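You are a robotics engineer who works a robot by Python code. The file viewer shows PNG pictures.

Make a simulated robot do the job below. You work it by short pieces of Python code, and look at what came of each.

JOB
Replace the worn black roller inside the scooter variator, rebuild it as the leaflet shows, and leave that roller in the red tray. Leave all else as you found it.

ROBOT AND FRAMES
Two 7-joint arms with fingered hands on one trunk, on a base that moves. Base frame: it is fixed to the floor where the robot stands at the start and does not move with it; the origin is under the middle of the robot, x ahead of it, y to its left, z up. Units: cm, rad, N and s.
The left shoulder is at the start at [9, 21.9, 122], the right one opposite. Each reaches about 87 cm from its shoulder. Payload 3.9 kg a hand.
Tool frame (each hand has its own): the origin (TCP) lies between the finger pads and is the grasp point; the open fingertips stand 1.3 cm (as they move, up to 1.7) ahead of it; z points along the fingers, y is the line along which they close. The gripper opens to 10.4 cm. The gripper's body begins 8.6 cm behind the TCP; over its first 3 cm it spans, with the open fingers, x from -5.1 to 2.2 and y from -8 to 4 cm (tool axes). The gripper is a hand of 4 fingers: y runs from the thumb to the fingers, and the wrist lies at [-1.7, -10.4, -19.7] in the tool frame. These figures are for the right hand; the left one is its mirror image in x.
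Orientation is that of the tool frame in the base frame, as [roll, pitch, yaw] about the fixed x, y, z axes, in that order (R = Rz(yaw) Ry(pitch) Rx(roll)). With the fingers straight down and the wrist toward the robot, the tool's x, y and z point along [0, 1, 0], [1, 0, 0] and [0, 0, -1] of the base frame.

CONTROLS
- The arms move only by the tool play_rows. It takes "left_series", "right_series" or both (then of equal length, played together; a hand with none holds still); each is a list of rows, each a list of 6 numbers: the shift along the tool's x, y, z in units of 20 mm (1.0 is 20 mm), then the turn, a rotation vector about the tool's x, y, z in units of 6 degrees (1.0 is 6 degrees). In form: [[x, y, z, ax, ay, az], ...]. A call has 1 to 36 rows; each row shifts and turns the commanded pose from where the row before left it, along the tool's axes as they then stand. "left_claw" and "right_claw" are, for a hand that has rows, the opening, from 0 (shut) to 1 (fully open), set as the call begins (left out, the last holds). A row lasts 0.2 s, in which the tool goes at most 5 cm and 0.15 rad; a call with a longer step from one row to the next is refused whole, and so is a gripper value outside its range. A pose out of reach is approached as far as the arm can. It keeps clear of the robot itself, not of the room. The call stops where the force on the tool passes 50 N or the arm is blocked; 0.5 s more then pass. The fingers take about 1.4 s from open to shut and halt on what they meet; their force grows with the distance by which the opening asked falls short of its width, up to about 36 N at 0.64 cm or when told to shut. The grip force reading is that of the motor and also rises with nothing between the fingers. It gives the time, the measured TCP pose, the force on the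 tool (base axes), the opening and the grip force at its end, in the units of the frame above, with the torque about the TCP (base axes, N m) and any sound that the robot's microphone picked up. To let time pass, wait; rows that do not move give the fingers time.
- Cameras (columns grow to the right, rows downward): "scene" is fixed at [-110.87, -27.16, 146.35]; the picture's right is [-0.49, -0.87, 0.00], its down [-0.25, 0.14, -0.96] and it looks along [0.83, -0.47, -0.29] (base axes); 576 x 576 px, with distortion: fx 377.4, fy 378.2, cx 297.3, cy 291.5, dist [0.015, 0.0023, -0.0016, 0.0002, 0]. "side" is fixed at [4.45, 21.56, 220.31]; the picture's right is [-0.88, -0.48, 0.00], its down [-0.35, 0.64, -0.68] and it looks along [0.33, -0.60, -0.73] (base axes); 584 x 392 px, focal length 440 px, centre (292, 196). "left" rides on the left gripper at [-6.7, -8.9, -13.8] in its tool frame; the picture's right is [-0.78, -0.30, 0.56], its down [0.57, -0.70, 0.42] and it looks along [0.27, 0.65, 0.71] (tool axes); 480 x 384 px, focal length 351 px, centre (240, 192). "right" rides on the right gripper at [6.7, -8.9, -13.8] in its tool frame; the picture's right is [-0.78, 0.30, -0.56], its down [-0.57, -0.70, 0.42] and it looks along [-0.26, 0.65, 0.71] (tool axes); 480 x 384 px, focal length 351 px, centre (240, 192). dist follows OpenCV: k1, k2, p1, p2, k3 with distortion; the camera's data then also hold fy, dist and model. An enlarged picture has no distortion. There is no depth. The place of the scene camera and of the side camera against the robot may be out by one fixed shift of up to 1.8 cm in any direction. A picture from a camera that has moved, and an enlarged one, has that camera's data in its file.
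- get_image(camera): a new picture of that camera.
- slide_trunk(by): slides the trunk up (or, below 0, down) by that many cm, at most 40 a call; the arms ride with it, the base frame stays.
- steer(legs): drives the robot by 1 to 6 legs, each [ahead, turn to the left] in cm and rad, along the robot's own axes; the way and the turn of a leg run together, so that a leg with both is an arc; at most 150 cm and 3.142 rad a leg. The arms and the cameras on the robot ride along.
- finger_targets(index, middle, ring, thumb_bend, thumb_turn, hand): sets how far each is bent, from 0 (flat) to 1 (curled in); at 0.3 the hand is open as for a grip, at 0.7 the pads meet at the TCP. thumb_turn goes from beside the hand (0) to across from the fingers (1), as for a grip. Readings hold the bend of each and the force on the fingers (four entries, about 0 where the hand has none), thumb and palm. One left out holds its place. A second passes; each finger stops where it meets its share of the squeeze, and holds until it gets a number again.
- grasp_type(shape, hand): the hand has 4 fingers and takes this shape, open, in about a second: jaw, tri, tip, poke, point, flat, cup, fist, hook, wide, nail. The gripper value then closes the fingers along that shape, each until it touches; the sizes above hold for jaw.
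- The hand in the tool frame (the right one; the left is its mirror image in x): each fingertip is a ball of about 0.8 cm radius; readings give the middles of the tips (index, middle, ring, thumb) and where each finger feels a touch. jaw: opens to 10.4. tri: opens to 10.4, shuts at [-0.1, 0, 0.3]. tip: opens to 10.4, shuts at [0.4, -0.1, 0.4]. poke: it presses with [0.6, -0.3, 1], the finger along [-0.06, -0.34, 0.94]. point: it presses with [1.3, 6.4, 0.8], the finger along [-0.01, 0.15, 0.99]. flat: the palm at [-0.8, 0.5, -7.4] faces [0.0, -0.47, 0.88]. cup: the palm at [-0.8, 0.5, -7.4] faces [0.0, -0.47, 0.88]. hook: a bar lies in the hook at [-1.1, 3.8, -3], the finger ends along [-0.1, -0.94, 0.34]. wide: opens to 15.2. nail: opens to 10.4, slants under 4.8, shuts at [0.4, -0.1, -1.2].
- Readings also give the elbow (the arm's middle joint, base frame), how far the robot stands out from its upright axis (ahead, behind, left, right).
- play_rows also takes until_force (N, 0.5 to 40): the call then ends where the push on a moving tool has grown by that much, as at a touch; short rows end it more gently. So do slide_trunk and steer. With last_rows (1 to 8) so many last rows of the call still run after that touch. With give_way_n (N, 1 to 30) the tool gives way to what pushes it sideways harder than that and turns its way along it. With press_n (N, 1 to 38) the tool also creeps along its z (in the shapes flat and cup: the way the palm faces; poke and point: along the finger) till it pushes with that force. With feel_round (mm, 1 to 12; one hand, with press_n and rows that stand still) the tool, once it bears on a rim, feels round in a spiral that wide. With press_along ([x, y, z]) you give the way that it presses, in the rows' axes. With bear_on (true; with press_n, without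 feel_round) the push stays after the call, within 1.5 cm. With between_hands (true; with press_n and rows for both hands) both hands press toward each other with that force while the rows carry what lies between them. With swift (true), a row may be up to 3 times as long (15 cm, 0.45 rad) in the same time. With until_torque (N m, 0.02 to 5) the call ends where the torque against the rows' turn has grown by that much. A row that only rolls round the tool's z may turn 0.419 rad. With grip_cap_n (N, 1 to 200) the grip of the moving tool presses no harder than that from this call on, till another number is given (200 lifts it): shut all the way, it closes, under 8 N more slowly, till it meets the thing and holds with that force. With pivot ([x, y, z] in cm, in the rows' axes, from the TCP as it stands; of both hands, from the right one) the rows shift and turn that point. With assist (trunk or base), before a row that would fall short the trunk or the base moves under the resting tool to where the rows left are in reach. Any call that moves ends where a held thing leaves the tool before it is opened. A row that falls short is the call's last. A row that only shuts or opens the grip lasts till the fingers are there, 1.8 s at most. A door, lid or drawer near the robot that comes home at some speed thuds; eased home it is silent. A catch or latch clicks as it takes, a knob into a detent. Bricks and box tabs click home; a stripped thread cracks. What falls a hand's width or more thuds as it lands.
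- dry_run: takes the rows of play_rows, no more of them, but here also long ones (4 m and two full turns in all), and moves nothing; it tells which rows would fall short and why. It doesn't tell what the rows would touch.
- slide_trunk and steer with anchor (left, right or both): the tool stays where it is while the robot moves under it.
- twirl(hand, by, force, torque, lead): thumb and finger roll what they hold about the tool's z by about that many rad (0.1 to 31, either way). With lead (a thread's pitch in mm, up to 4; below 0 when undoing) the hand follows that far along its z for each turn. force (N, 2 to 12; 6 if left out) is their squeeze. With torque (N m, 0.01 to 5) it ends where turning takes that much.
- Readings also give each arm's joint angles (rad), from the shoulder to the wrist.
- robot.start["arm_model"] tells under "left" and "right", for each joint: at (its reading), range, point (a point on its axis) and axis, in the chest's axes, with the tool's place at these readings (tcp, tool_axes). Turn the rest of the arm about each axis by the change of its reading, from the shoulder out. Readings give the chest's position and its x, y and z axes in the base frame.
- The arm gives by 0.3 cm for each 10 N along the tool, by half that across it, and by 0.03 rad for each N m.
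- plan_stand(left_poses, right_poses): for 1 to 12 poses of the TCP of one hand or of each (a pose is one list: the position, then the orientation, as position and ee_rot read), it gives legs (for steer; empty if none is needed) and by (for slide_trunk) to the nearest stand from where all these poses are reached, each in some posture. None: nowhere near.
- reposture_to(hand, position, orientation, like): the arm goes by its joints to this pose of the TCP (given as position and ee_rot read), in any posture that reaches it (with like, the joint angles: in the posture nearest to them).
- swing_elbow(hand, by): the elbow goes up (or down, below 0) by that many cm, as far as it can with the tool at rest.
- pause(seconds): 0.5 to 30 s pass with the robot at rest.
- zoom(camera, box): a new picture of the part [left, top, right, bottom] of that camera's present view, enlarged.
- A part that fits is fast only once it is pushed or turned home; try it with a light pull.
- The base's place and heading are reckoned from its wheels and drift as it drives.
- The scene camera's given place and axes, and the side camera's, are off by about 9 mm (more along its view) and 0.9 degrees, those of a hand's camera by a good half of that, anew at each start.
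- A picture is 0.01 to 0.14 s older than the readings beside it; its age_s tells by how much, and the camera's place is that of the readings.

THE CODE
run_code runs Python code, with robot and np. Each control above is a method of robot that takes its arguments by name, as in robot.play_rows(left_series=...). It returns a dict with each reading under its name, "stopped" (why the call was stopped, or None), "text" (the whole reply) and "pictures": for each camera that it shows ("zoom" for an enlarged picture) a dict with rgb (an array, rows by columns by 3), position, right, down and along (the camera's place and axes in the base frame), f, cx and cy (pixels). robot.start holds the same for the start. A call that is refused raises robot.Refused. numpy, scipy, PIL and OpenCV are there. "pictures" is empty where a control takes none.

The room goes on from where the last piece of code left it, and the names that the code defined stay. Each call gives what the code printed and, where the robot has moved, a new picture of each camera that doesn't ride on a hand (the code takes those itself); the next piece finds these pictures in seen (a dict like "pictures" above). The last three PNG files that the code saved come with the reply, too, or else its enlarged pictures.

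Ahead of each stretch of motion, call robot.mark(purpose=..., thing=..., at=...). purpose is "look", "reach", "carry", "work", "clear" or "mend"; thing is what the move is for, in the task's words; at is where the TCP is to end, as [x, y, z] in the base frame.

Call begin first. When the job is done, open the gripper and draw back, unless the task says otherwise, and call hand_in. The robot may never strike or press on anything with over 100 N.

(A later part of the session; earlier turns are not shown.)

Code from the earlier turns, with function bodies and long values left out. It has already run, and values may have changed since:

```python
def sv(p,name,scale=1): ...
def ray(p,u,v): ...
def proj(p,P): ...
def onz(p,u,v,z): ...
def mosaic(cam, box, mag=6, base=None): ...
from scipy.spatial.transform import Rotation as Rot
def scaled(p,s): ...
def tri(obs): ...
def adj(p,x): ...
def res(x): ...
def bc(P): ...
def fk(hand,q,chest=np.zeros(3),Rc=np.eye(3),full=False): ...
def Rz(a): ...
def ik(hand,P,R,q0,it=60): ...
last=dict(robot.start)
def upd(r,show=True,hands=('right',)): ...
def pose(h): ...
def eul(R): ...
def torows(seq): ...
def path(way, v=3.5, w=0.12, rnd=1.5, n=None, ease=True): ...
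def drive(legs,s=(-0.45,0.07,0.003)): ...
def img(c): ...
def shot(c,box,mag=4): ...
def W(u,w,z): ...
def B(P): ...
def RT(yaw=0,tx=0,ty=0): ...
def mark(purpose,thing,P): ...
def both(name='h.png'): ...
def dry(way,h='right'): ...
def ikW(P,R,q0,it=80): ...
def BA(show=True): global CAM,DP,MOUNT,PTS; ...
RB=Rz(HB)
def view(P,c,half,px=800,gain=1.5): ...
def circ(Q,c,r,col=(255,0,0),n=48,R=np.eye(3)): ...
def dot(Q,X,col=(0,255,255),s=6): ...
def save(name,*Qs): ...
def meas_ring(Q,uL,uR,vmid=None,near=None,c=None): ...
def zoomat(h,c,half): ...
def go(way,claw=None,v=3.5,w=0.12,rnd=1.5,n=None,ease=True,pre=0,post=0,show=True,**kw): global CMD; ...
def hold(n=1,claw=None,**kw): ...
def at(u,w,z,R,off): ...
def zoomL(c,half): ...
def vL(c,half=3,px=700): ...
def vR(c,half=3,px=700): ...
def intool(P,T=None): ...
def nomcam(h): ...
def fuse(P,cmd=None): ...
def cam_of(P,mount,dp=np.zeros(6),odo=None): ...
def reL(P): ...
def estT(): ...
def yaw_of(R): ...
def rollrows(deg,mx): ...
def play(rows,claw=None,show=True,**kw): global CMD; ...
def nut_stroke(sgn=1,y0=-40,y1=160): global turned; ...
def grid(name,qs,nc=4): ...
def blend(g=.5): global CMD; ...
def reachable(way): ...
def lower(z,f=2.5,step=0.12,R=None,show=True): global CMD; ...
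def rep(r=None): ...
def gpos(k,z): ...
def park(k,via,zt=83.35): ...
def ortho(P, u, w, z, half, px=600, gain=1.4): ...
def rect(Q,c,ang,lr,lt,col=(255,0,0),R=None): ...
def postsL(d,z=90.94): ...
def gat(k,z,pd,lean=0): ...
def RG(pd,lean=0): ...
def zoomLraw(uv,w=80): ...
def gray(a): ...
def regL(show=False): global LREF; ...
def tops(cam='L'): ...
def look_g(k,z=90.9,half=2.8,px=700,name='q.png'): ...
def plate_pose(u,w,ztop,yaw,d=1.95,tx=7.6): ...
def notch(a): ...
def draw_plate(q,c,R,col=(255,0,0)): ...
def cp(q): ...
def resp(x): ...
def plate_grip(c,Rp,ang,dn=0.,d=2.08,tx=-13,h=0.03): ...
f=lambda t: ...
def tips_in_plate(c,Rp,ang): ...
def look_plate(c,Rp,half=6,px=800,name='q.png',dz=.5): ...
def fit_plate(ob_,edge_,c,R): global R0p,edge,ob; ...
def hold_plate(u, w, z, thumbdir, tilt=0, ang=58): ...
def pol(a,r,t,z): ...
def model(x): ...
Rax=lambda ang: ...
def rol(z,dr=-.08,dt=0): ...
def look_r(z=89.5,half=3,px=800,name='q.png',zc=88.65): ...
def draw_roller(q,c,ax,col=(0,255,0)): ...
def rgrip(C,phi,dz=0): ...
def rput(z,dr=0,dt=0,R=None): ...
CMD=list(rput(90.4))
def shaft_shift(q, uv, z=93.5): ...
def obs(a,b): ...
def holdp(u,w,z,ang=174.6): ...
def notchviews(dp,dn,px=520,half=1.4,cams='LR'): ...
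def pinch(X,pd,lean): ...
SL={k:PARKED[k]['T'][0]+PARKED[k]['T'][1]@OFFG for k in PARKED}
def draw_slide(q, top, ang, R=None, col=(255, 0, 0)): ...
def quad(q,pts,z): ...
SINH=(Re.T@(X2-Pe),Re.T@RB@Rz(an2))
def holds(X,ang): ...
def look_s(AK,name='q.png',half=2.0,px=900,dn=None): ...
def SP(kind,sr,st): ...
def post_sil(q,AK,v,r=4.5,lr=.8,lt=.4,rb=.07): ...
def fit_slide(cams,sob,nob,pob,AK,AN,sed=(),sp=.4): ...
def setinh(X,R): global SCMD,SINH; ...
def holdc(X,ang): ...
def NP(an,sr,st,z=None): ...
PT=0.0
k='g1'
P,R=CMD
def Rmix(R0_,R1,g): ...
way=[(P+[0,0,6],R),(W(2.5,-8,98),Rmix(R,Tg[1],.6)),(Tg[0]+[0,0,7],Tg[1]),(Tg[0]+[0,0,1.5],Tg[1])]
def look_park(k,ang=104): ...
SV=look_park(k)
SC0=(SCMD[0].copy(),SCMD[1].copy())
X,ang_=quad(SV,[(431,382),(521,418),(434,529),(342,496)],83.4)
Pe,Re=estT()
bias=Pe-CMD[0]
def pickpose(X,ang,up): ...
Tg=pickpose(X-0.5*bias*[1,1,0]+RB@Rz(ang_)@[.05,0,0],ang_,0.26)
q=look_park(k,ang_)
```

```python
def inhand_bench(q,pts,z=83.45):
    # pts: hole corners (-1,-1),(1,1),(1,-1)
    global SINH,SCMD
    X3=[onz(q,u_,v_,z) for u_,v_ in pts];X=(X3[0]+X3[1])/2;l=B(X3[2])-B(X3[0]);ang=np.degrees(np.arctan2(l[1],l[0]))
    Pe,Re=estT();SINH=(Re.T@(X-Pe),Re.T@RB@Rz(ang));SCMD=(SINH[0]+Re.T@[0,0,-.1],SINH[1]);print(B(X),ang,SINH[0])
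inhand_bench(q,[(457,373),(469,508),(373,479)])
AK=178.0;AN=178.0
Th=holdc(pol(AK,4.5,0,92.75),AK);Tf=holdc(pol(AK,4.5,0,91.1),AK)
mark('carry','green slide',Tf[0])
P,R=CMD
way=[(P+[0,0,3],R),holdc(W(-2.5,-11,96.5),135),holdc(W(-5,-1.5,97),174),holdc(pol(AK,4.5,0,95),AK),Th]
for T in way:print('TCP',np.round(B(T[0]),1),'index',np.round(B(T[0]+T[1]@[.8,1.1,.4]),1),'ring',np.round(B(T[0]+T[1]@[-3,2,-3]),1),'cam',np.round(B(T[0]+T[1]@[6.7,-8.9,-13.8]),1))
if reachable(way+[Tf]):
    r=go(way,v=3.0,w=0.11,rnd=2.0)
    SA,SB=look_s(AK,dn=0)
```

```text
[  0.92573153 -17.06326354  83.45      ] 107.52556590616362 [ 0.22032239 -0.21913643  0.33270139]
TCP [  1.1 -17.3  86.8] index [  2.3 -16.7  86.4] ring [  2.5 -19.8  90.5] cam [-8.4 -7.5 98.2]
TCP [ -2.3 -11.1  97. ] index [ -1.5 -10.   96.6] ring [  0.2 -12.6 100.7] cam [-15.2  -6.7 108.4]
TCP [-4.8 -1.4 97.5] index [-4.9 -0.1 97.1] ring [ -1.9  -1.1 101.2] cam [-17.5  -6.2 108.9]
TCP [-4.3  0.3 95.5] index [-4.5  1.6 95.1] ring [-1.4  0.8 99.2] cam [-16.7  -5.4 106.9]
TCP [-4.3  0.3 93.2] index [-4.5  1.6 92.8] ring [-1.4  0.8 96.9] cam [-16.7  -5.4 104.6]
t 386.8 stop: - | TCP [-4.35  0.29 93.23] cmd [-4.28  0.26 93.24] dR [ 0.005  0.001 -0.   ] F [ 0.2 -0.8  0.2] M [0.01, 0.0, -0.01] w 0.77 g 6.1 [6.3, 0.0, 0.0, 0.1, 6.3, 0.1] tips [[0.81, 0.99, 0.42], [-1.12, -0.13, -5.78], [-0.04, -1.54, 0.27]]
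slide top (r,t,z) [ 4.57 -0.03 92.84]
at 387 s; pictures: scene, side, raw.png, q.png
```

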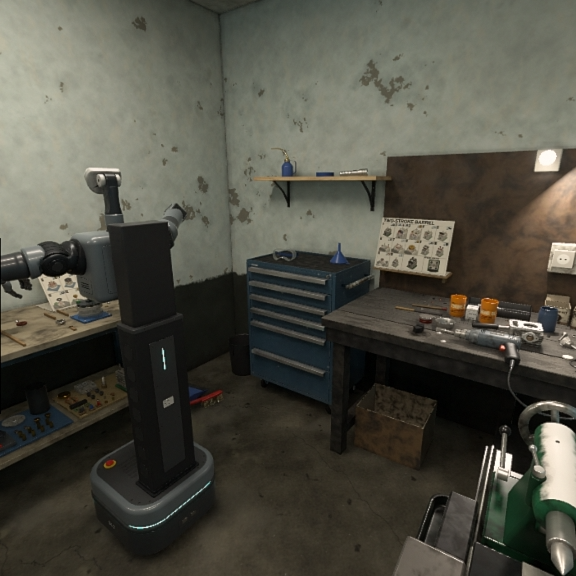

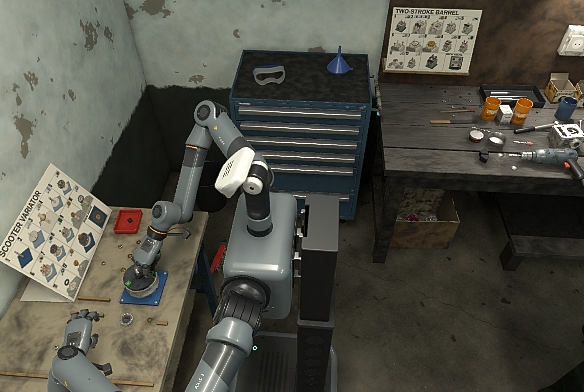

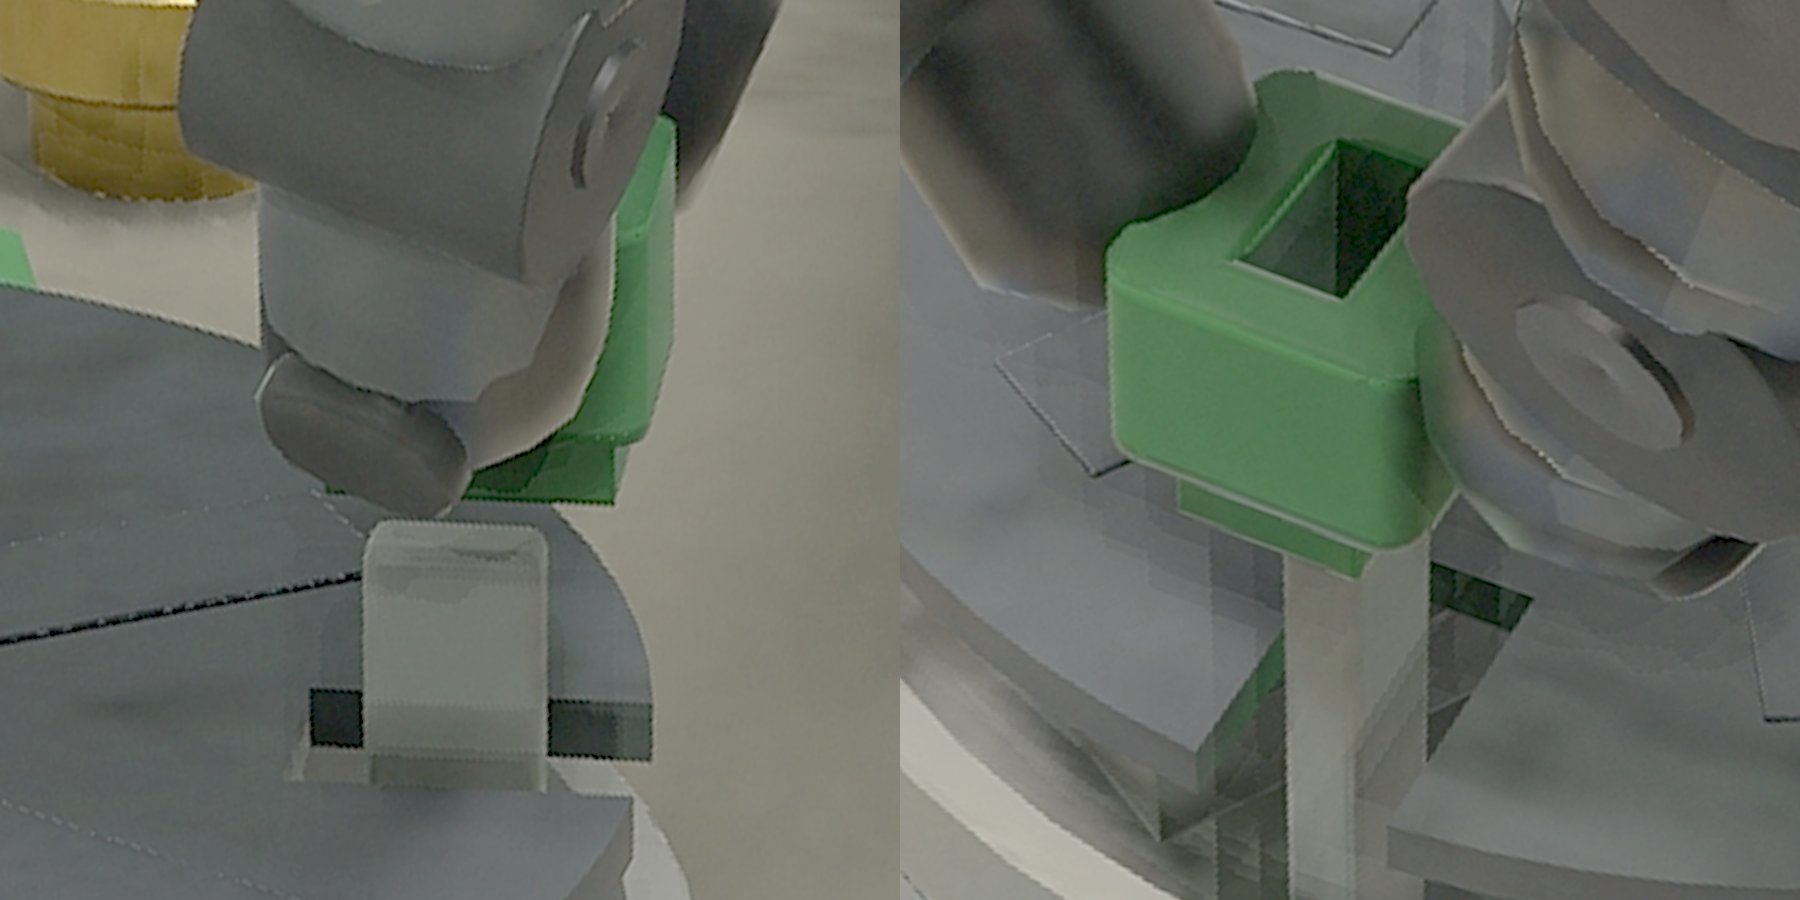

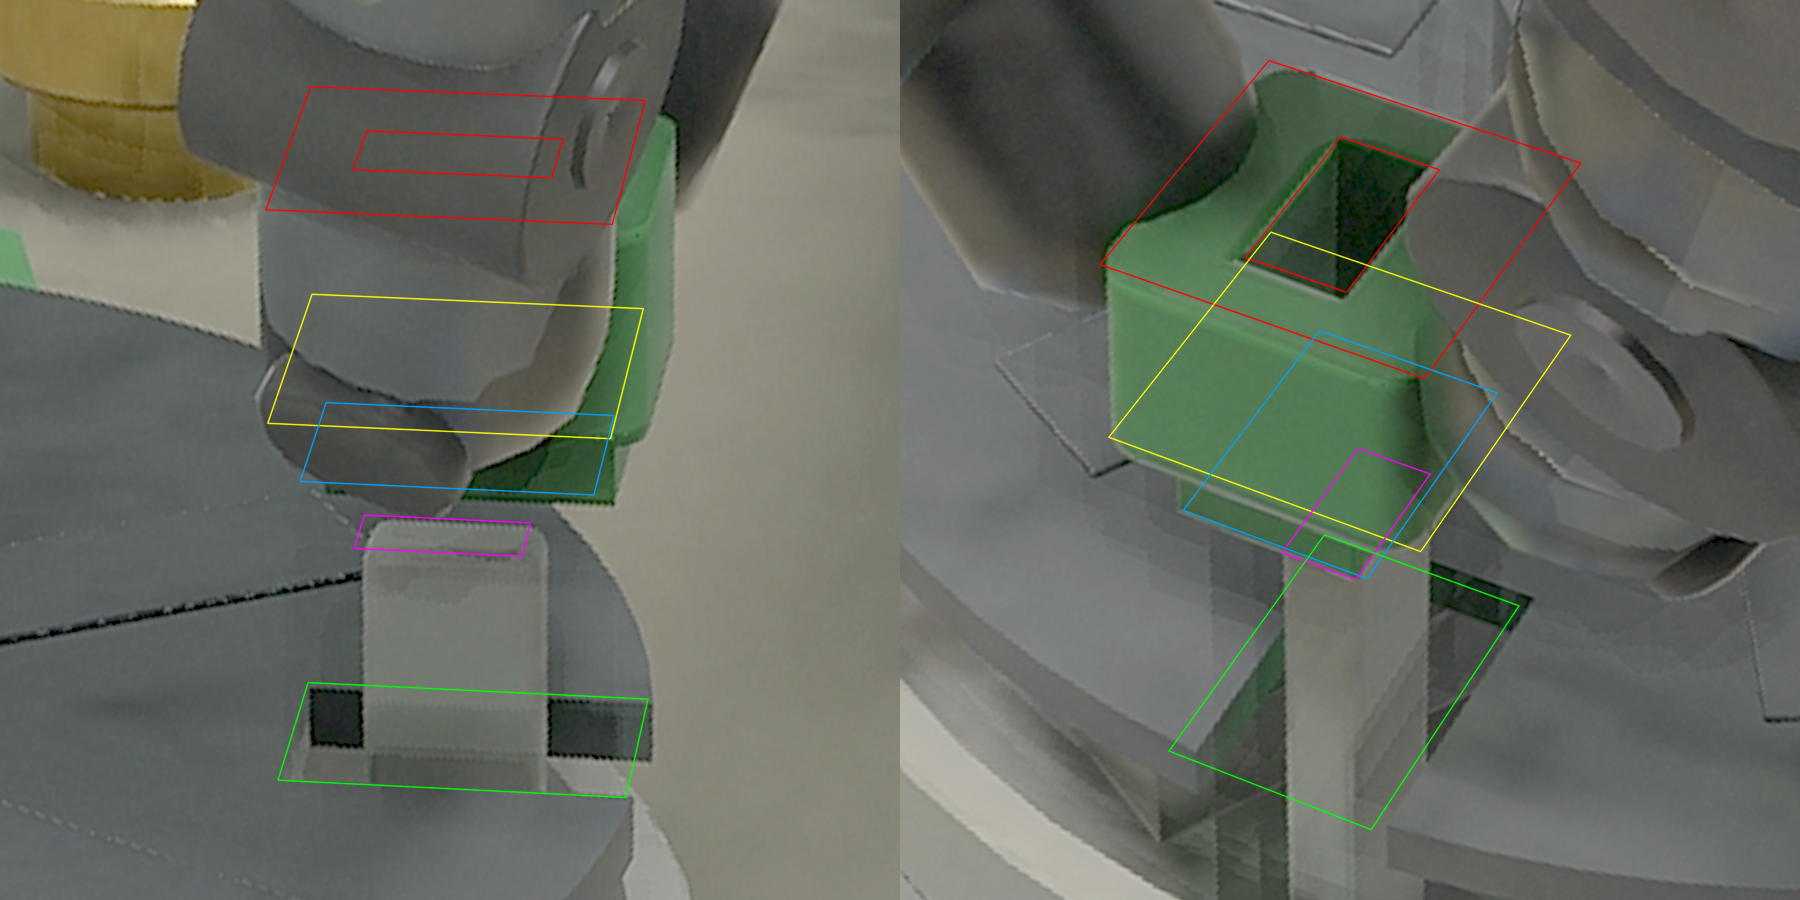

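```python
def NP(an,sr,st,z=None):
    r_=5.35 if sr>0 else 3.80
    return pol(an,r_,st*.505,89.99-PT*r_/5.35)
PT=0
sob=[(0,('s',-1,-1),(326,491)),(0,('s',1,-1),(614,504)),(1,('h',-1,-1),(435,139)),(1,('h',1,1),(443,299)),(1,('h',1,-1),(334,261)),(1,('s',1,-1),(279,511)),(1,('s',1,1),(460,578))]
nob=[(0,(-1,1),(310,688)),(0,(1,1),(652,704)),(0,(-1,-1),(284,781)),(0,(1,-1),(633,797)),(1,(-1,1),(632,598)),(1,(1,-1),(297,752)),(1,(1,1),(489,827))]
pob=[(0,640,(364,547)),(1,700,(387,527))]
sed=[(0,[.75,-.6,0],[.75,.6,0],(662,180)),(0,[.75,-.6,-1],[.75,.6,-1],(660,385))]
Xs,Rs,ak,an=fit_slide([SA,SB],sob,nob,pob,178,178,sed,sp=.5)
```

```text
res [-0.1 -1.1  2.1  1.2 -0.1 -1.3  0.1  1.1 -0.6  0.1  0.6  0.2 -0.7  1.1  1.4  0.2  0.3 -0.1  1.4  0.7  0.5  0.5  0.4  0.3 -0.7 -1.   0.7 -1.2 -0.8 -0.2 -0.2
  0.5  1.4  1.8]
cam [ 0.06  0.02  0.03 -0.05 -0.01  0.  ] post 177.72 notch 178.73
top [ 4.655 -0.018 92.842] bottom [ 4.639 -0.029 91.442] rot(deg; r,t,z) [-0.4  0.7 -0.7] sd [0.013 0.025 0.011 0.009 0.006 0.011]
at 387 s; pictures: q.png
```

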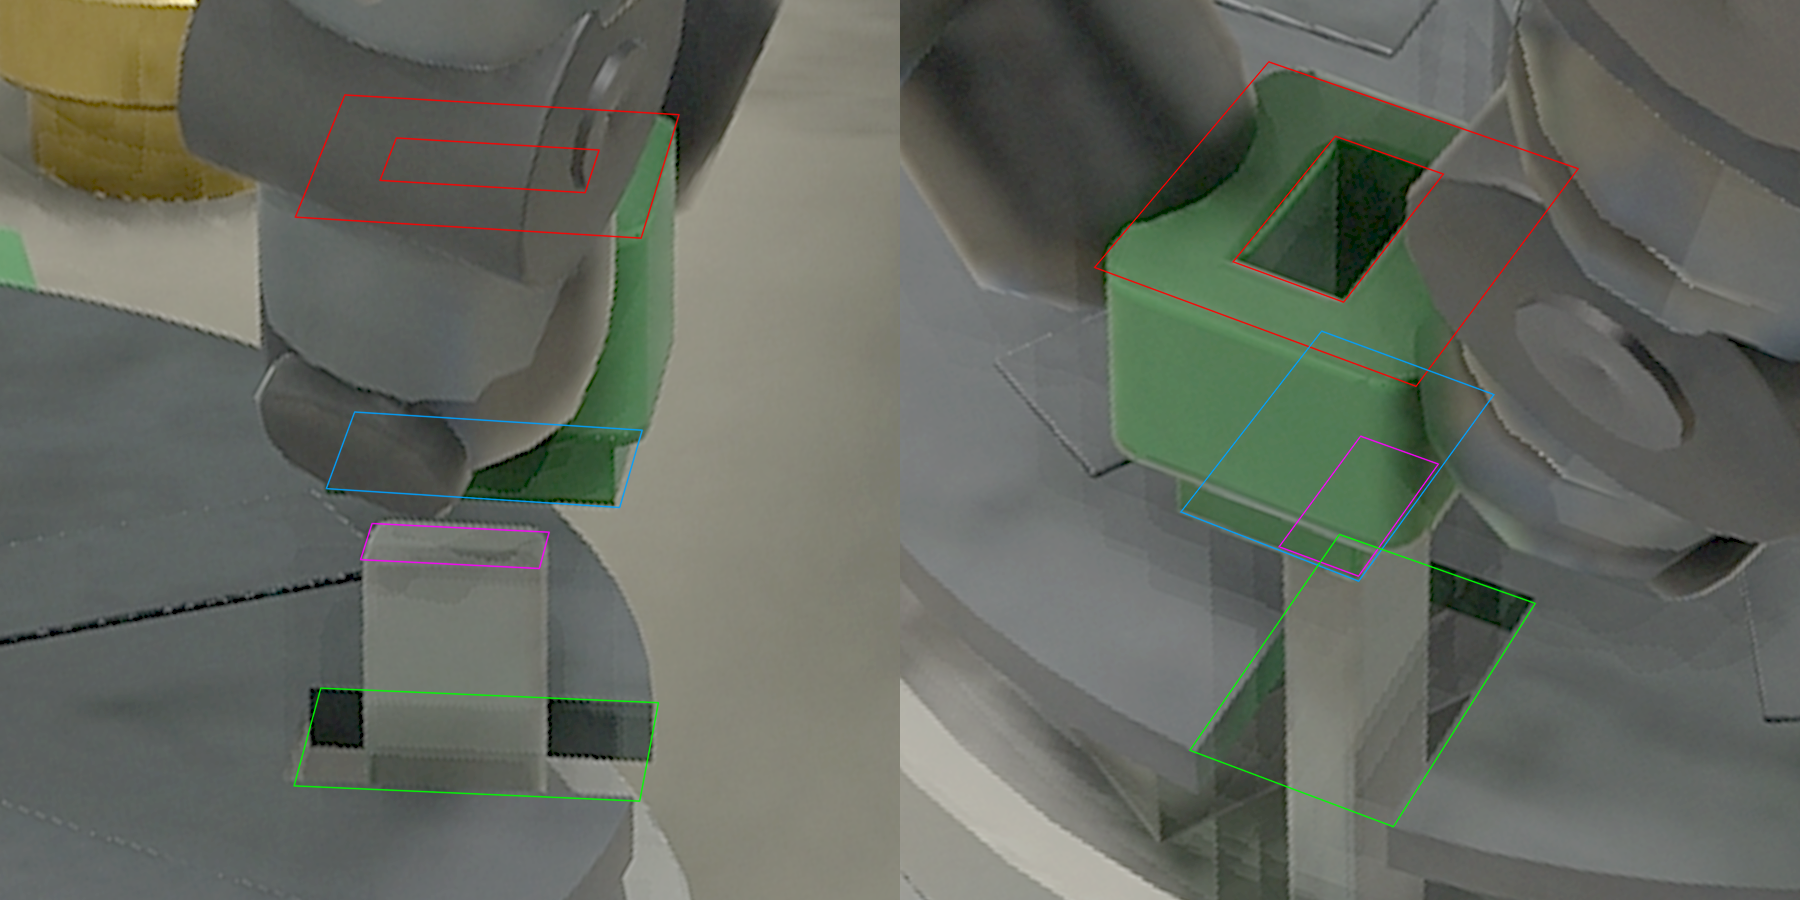

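```python
SKL=.64
def NP(an,sr,st,z=None):
    r_=5.33 if sr>0 else 3.77
    return pol(an,r_,st*.505,89.99-PT*r_/5.35)
setinh(Xs,Rs);AK=ak;AN=an
P,R=CMD
r=go([(P+RB@Rz(AK)@[-.13,.05,-.33],R)],n=2,ease=False,post=1)
SA,SB=look_s(AK,dn=AN-AK)
```

```text
t 387.5 stop: - | TCP [-4.12  0.3  92.93] cmd [-4.15  0.21 92.91] dR [ 0.006 -0.    -0.001] F [-0.4 -0.4 -0.3] M [0.01, 0.02, 0.0] w 0.77 g 5.3 [6.4, 0.1, 0.0, 0.0, 6.4, 0.0] tips [[0.81, 0.99, 0.42], [-1.12, -0.13, -5.78], [-0.04, -1.54, 0.27]]
slide top (r,t,z) [ 4.42 -0.04 92.54]
at 388 s; pictures: scene, side, raw.png, q.png
```

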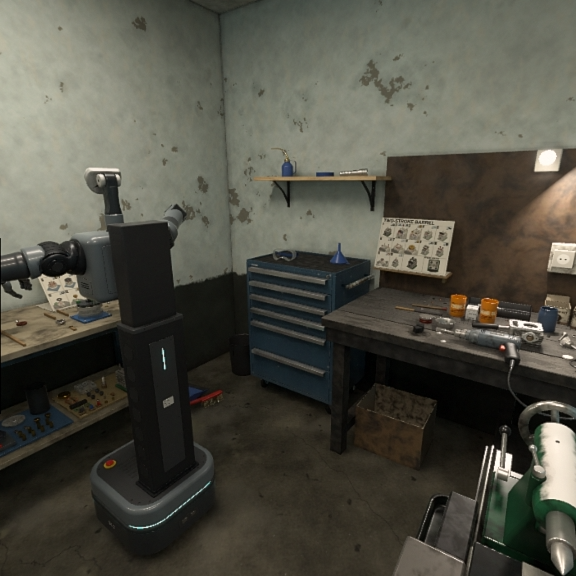

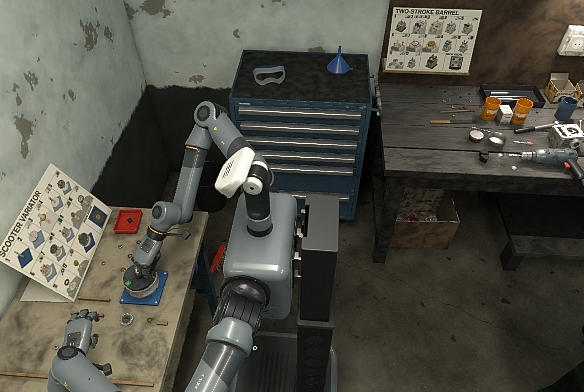

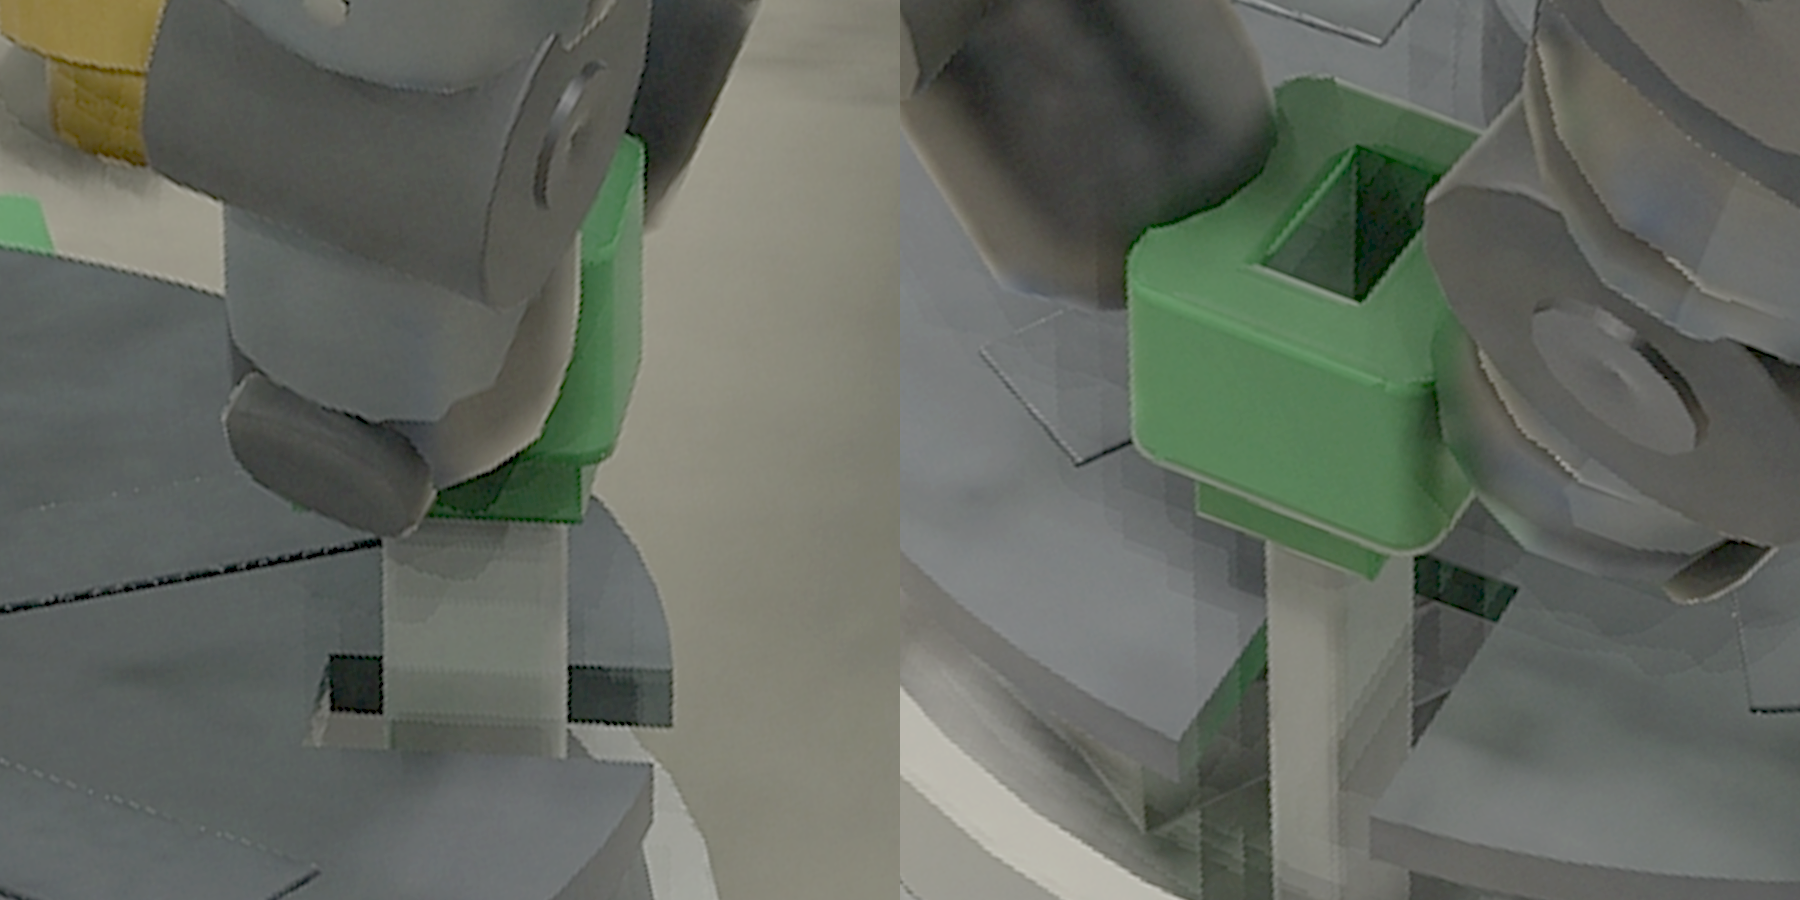

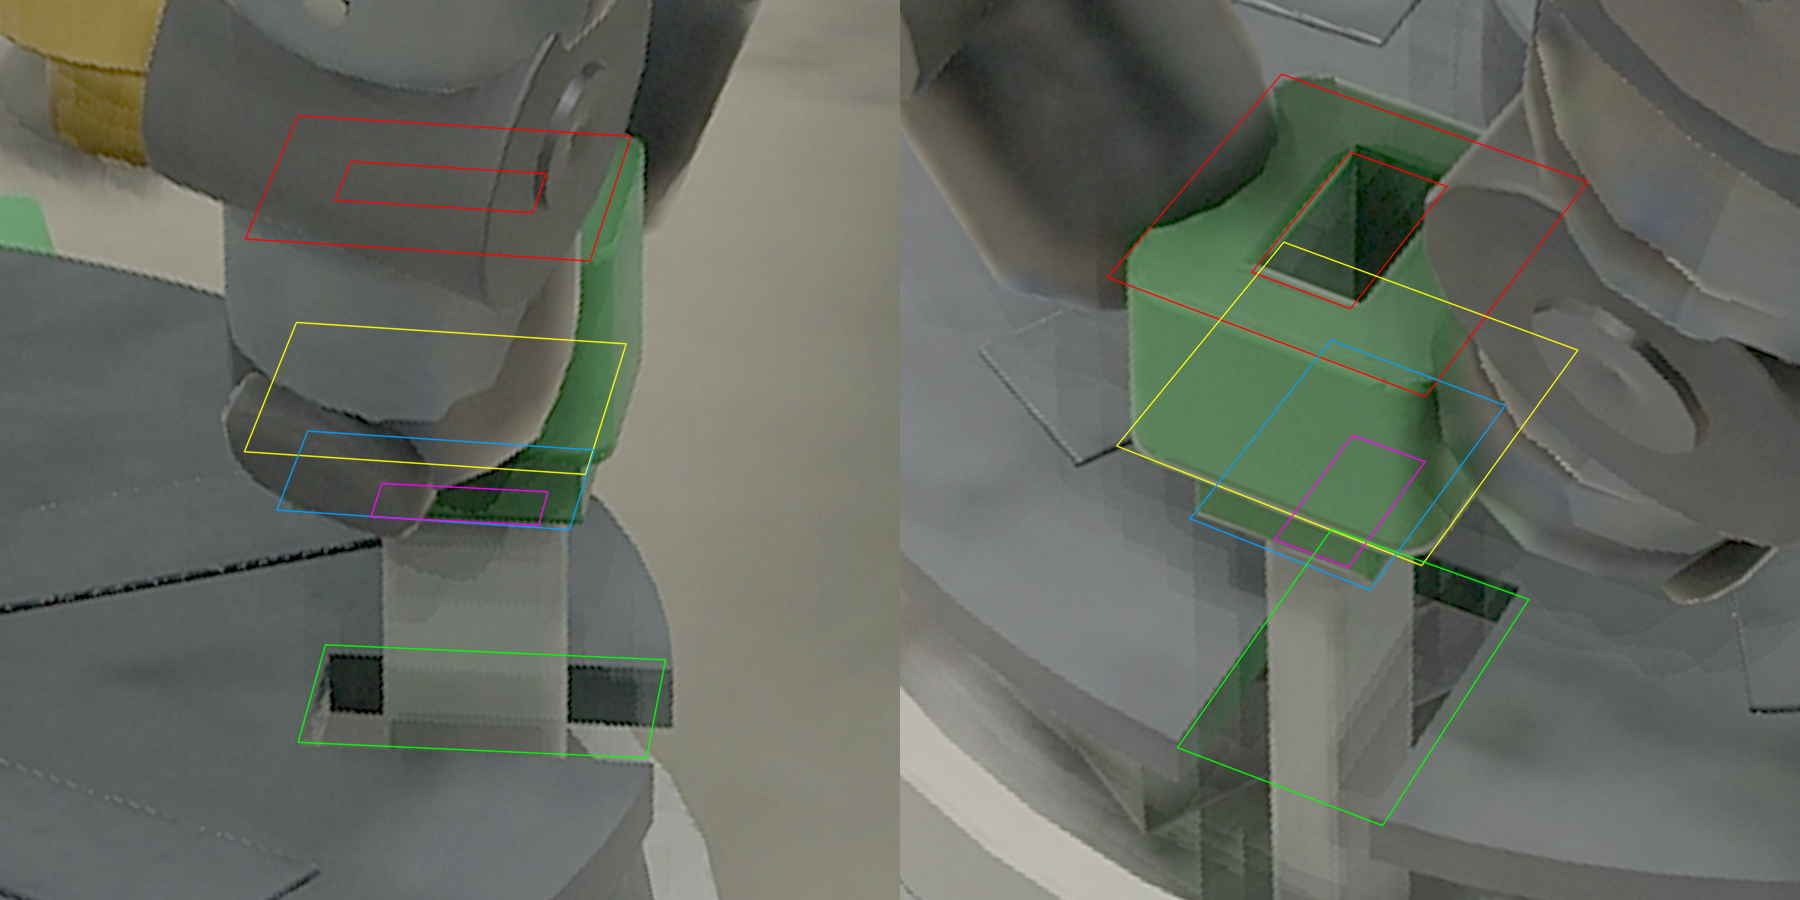

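```python
sob=[(0,('s',-1,-1),(293,510)),(0,('s',1,-1),(581,523)),(1,('h',-1,-1),(455,145)),(1,('h',1,1),(461,303)),(1,('h',1,-1),(352,265)),(1,('s',1,-1),(297,514)),(1,('s',1,1),(476,580))]
nob=[(0,(-1,1),(330,655)),(0,(1,1),(672,669)),(0,(-1,-1),(304,746)),(0,(1,-1),(653,763)),(1,(-1,1),(617,589)),(1,(1,-1),(278,742)),(1,(1,1),(472,818))]
pob=[(0,610,(384,567)),(1,700,(370,511))]
sed=[(0,[.75,-.6,0],[.75,.6,0],(629,200)),(0,[.75,-.6,-1],[.75,.6,-1],(627,405))]
Xs,Rs,ak,an=fit_slide([SA,SB],sob,nob,pob,AK,AN,sed,sp=.3)
```

```text
res [ 1.2 -1.1  1.   1.1 -0.5 -1.1 -0.2  1.4 -0.3  0.3  0.7 -0.4 -0.6  1.1  0.2 -0.1 -0.3  0.2  0.1  0.9 -0.1  0.6  1.2 -0.2 -0.3 -1.   0.9 -1.2  0.1  0.8 -0.7
  0.7  1.8  1.9]
cam [ 0.08  0.02  0.03  0.03 -0.03 -0.03] post 177.73 notch 178.76
top [ 4.405  0.028 92.554] bottom [ 4.392  0.016 91.154] rot(deg; r,t,z) [-0.5  0.5 -0.9] sd [0.011 0.02  0.011 0.009 0.006 0.011]
at 388 s; pictures: q.png
```

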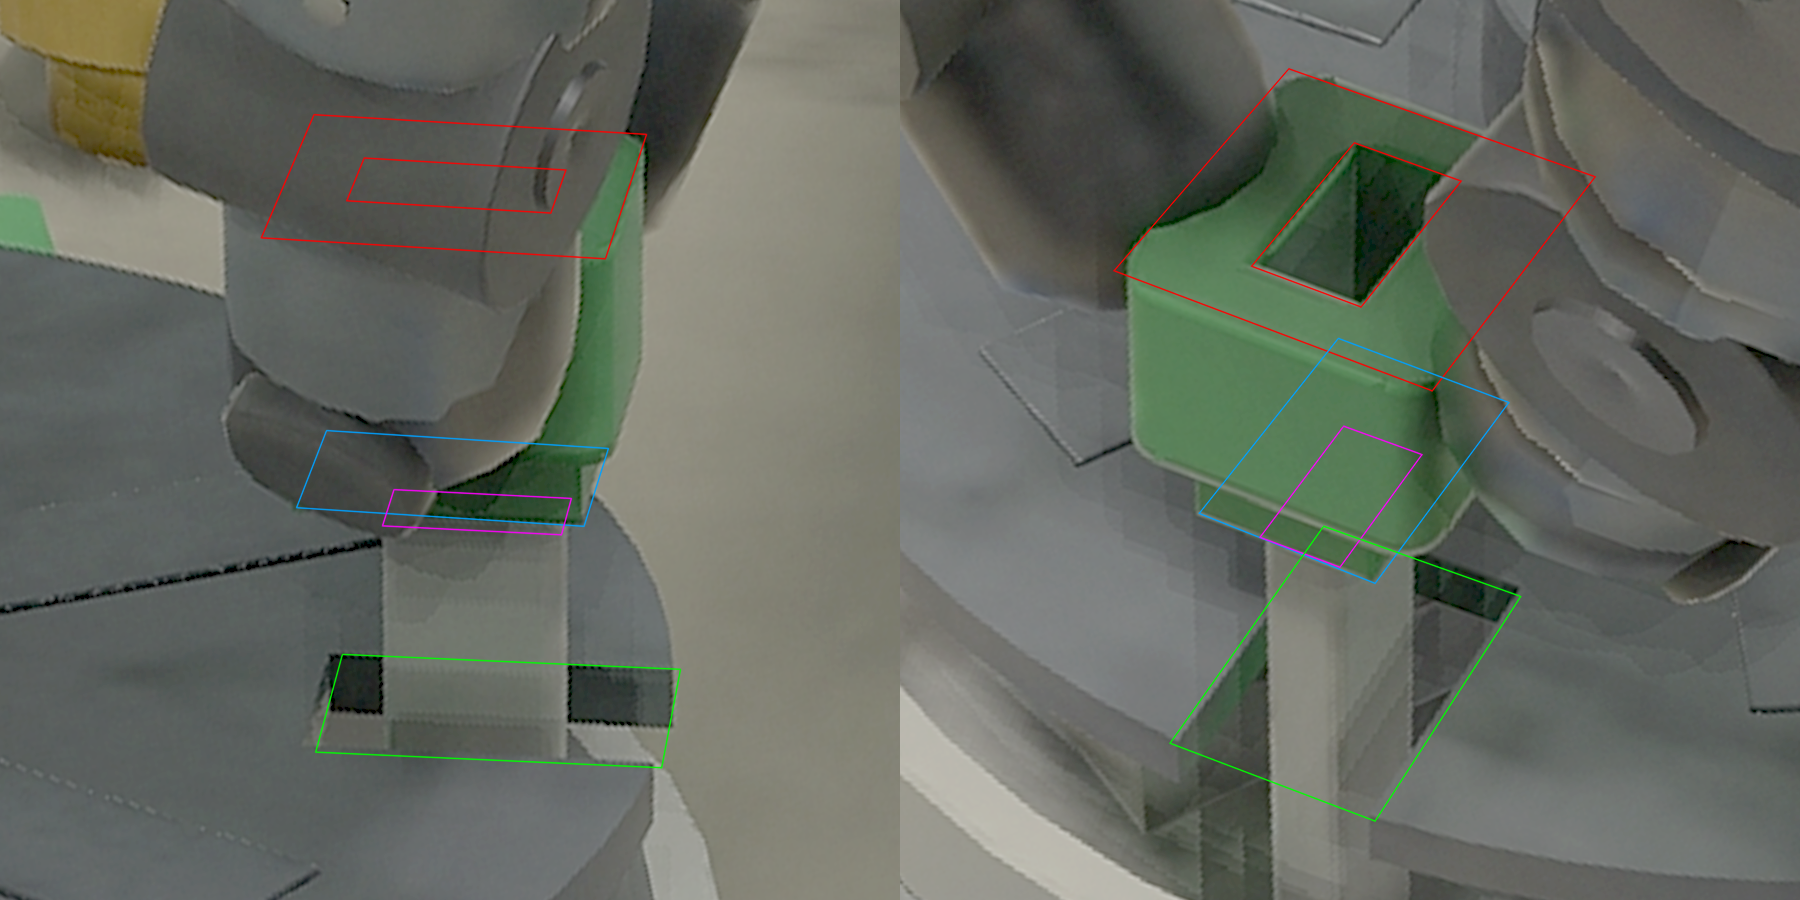

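```python
setinh(Xs,Rs);AK=ak;AN=an
P,R=CMD
r=go([(P+RB@Rz(AK)@[.10,0,-.04],R)],n=1,ease=False,show=False)
r=lower(CMD[0][2]-0.95,f=2.2,step=0.12)
SA,SB=look_s(AK,dn=AN-AK)
```

```text
t 390.1 stop: - | TCP [-4.17  0.17 91.82] cmd [-4.25  0.21 91.92] dR [ 0.    -0.002 -0.002] F [-0.7  0.9 -0.4] M [-0.01, -0.02, -0.01] w 0.77 g 5.8 [6.4, 0.0, 0.0, 0.0, 6.4, 0.0] tips [[0.81, 0.99, 0.42], [-1.12, -0.13, -5.78], [-0.04, -1.54, 0.27]]
slide top (r,t,z) [ 4.45  0.16 91.45]
at 390 s; pictures: scene, side, raw.png, q.png
```

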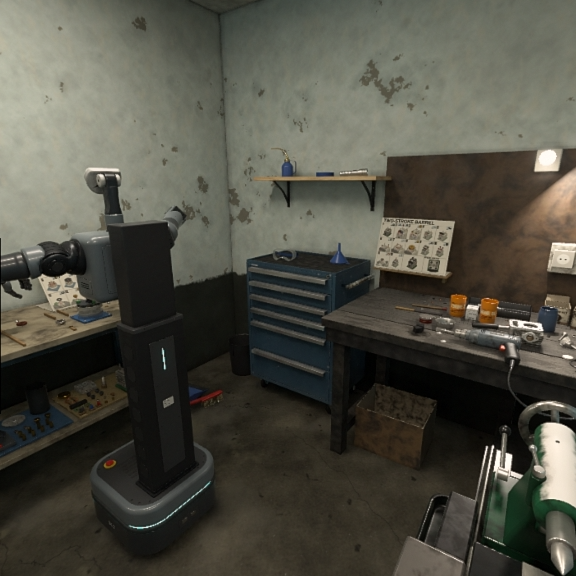

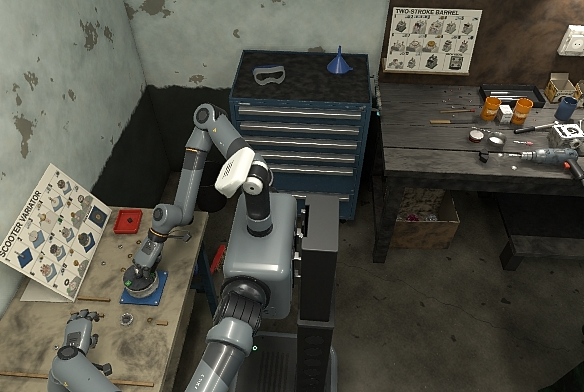

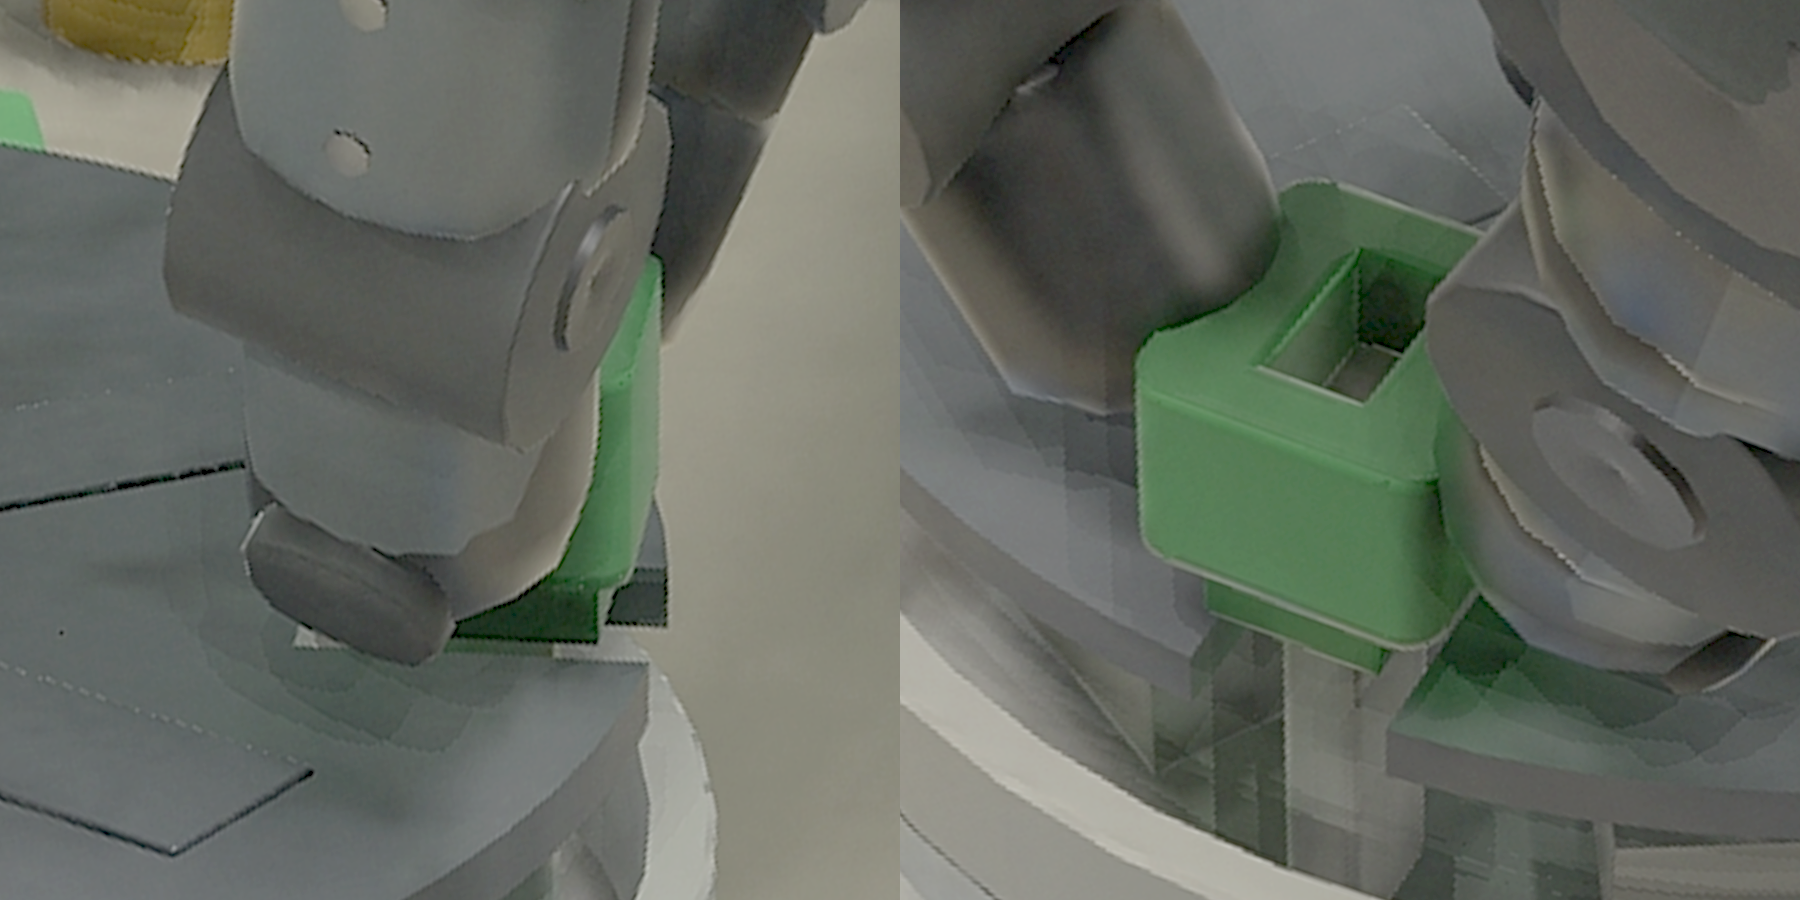

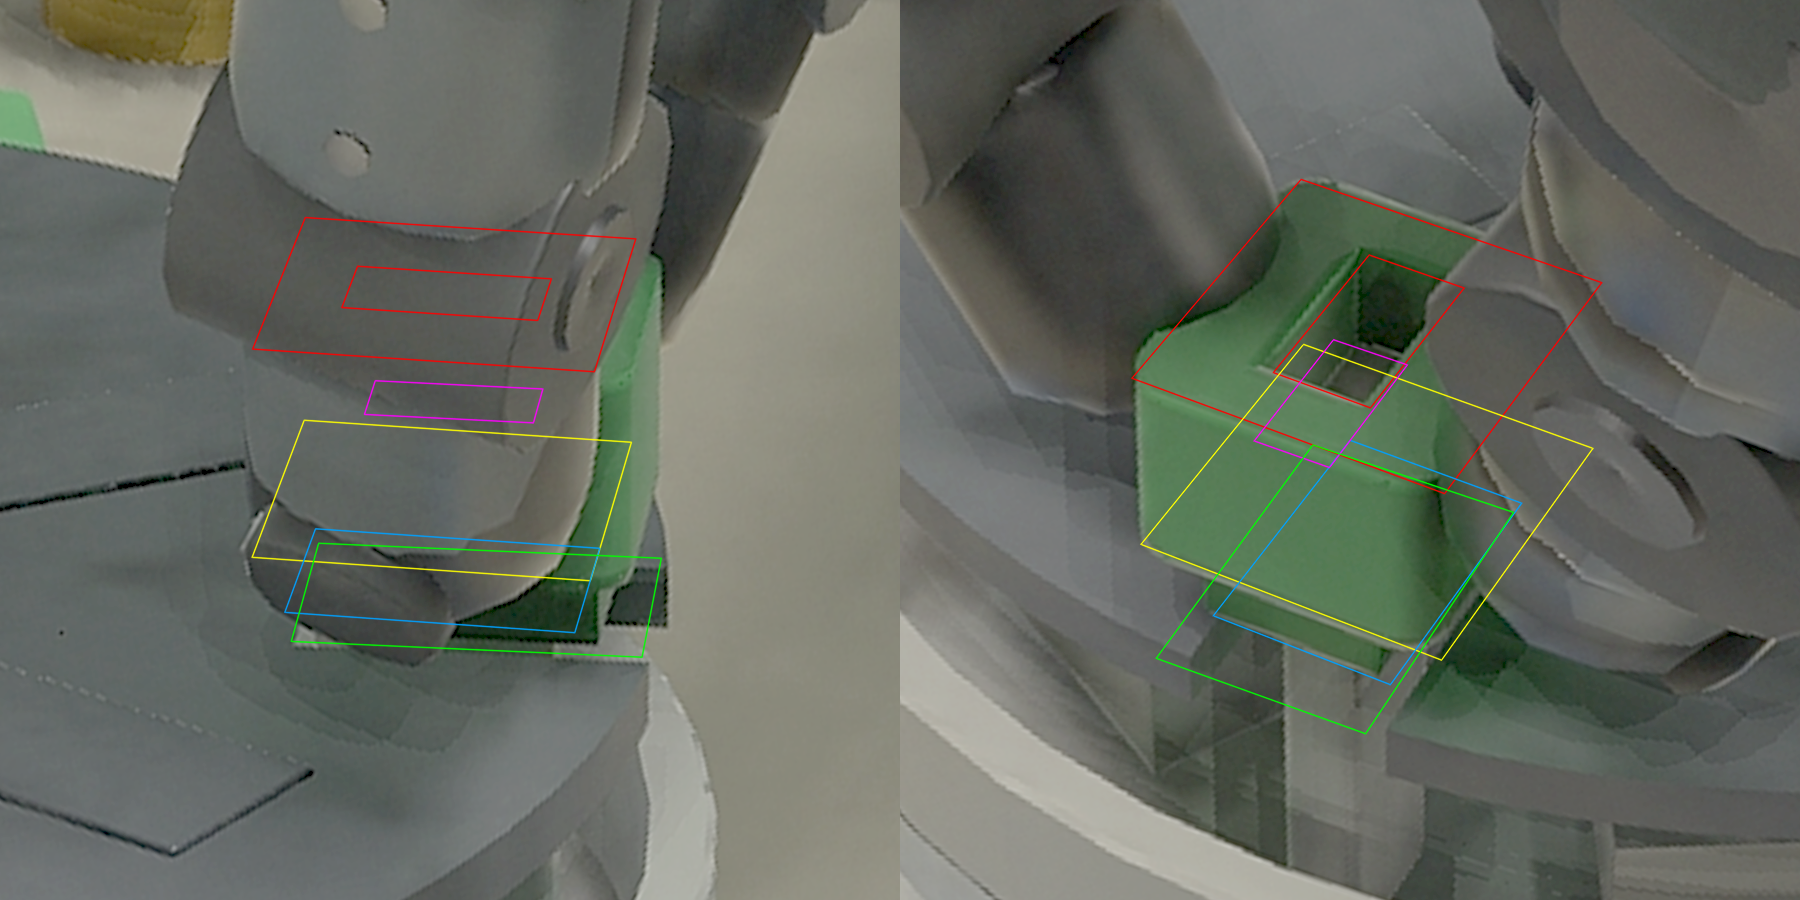

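```python
sob=[(0,('s',1,-1),(598,643)),(1,('h',-1,-1),(460,248)),(1,('h',1,1),(466,405)),(1,('h',1,-1),(357,367)),(1,('s',1,-1),(308,612)),(1,('s',1,1),(483,676))]
nob=[(0,(1,1),(667,568)),(0,(-1,-1),(294,646)),(0,(1,-1),(648,662)),(1,(1,-1),(293,655)),(1,(1,1),(488,730))]
pob=[(1,800,(386,524))]
sed=[(0,SP('s',-1,-1),SP('s',1,-1),(460,637))]
Xs,Rs,ak,an=fit_slide([SA,SB],sob,nob,pob,AK,AN,sed,sp=.5)
print('bottom vs notch',np.round(B(Xs-1.4*Rs[:,2])@Rz(an),3),[np.round(B(Xs+Rs@SP('s',i,j))@Rz(an),2).tolist() for i in(1,-1) for j in(1,-1)])
```

```text
res [-0.1  0.4 -0.7 -0.1 -0.1 -0.1  0.7 -0.2  0.5 -0.2 -0.5  0.7 -0.4 -0.4  0.5  0.2 -0.4  0.2 -1.1  0.2  0.9 -0.3 -0.1  0.2  0.4]
cam [ 0.07  0.02  0.02 -0.1   0.05  0.05] post 177.75 notch 178.7
top [ 4.487  0.018 91.475] bottom [ 4.491  0.026 90.075] rot(deg; r,t,z) [ 0.3 -0.1 -1.1] sd [0.018 0.029 0.013 0.01  0.009 0.012]
bottom vs notch [ 4.491 -0.049 90.075] [[5.15, 0.37, 90.08], [5.11, -0.51, 90.07], [3.87, 0.41, 90.08], [3.84, -0.47, 90.07]]
at 390 s; pictures: q.png
```

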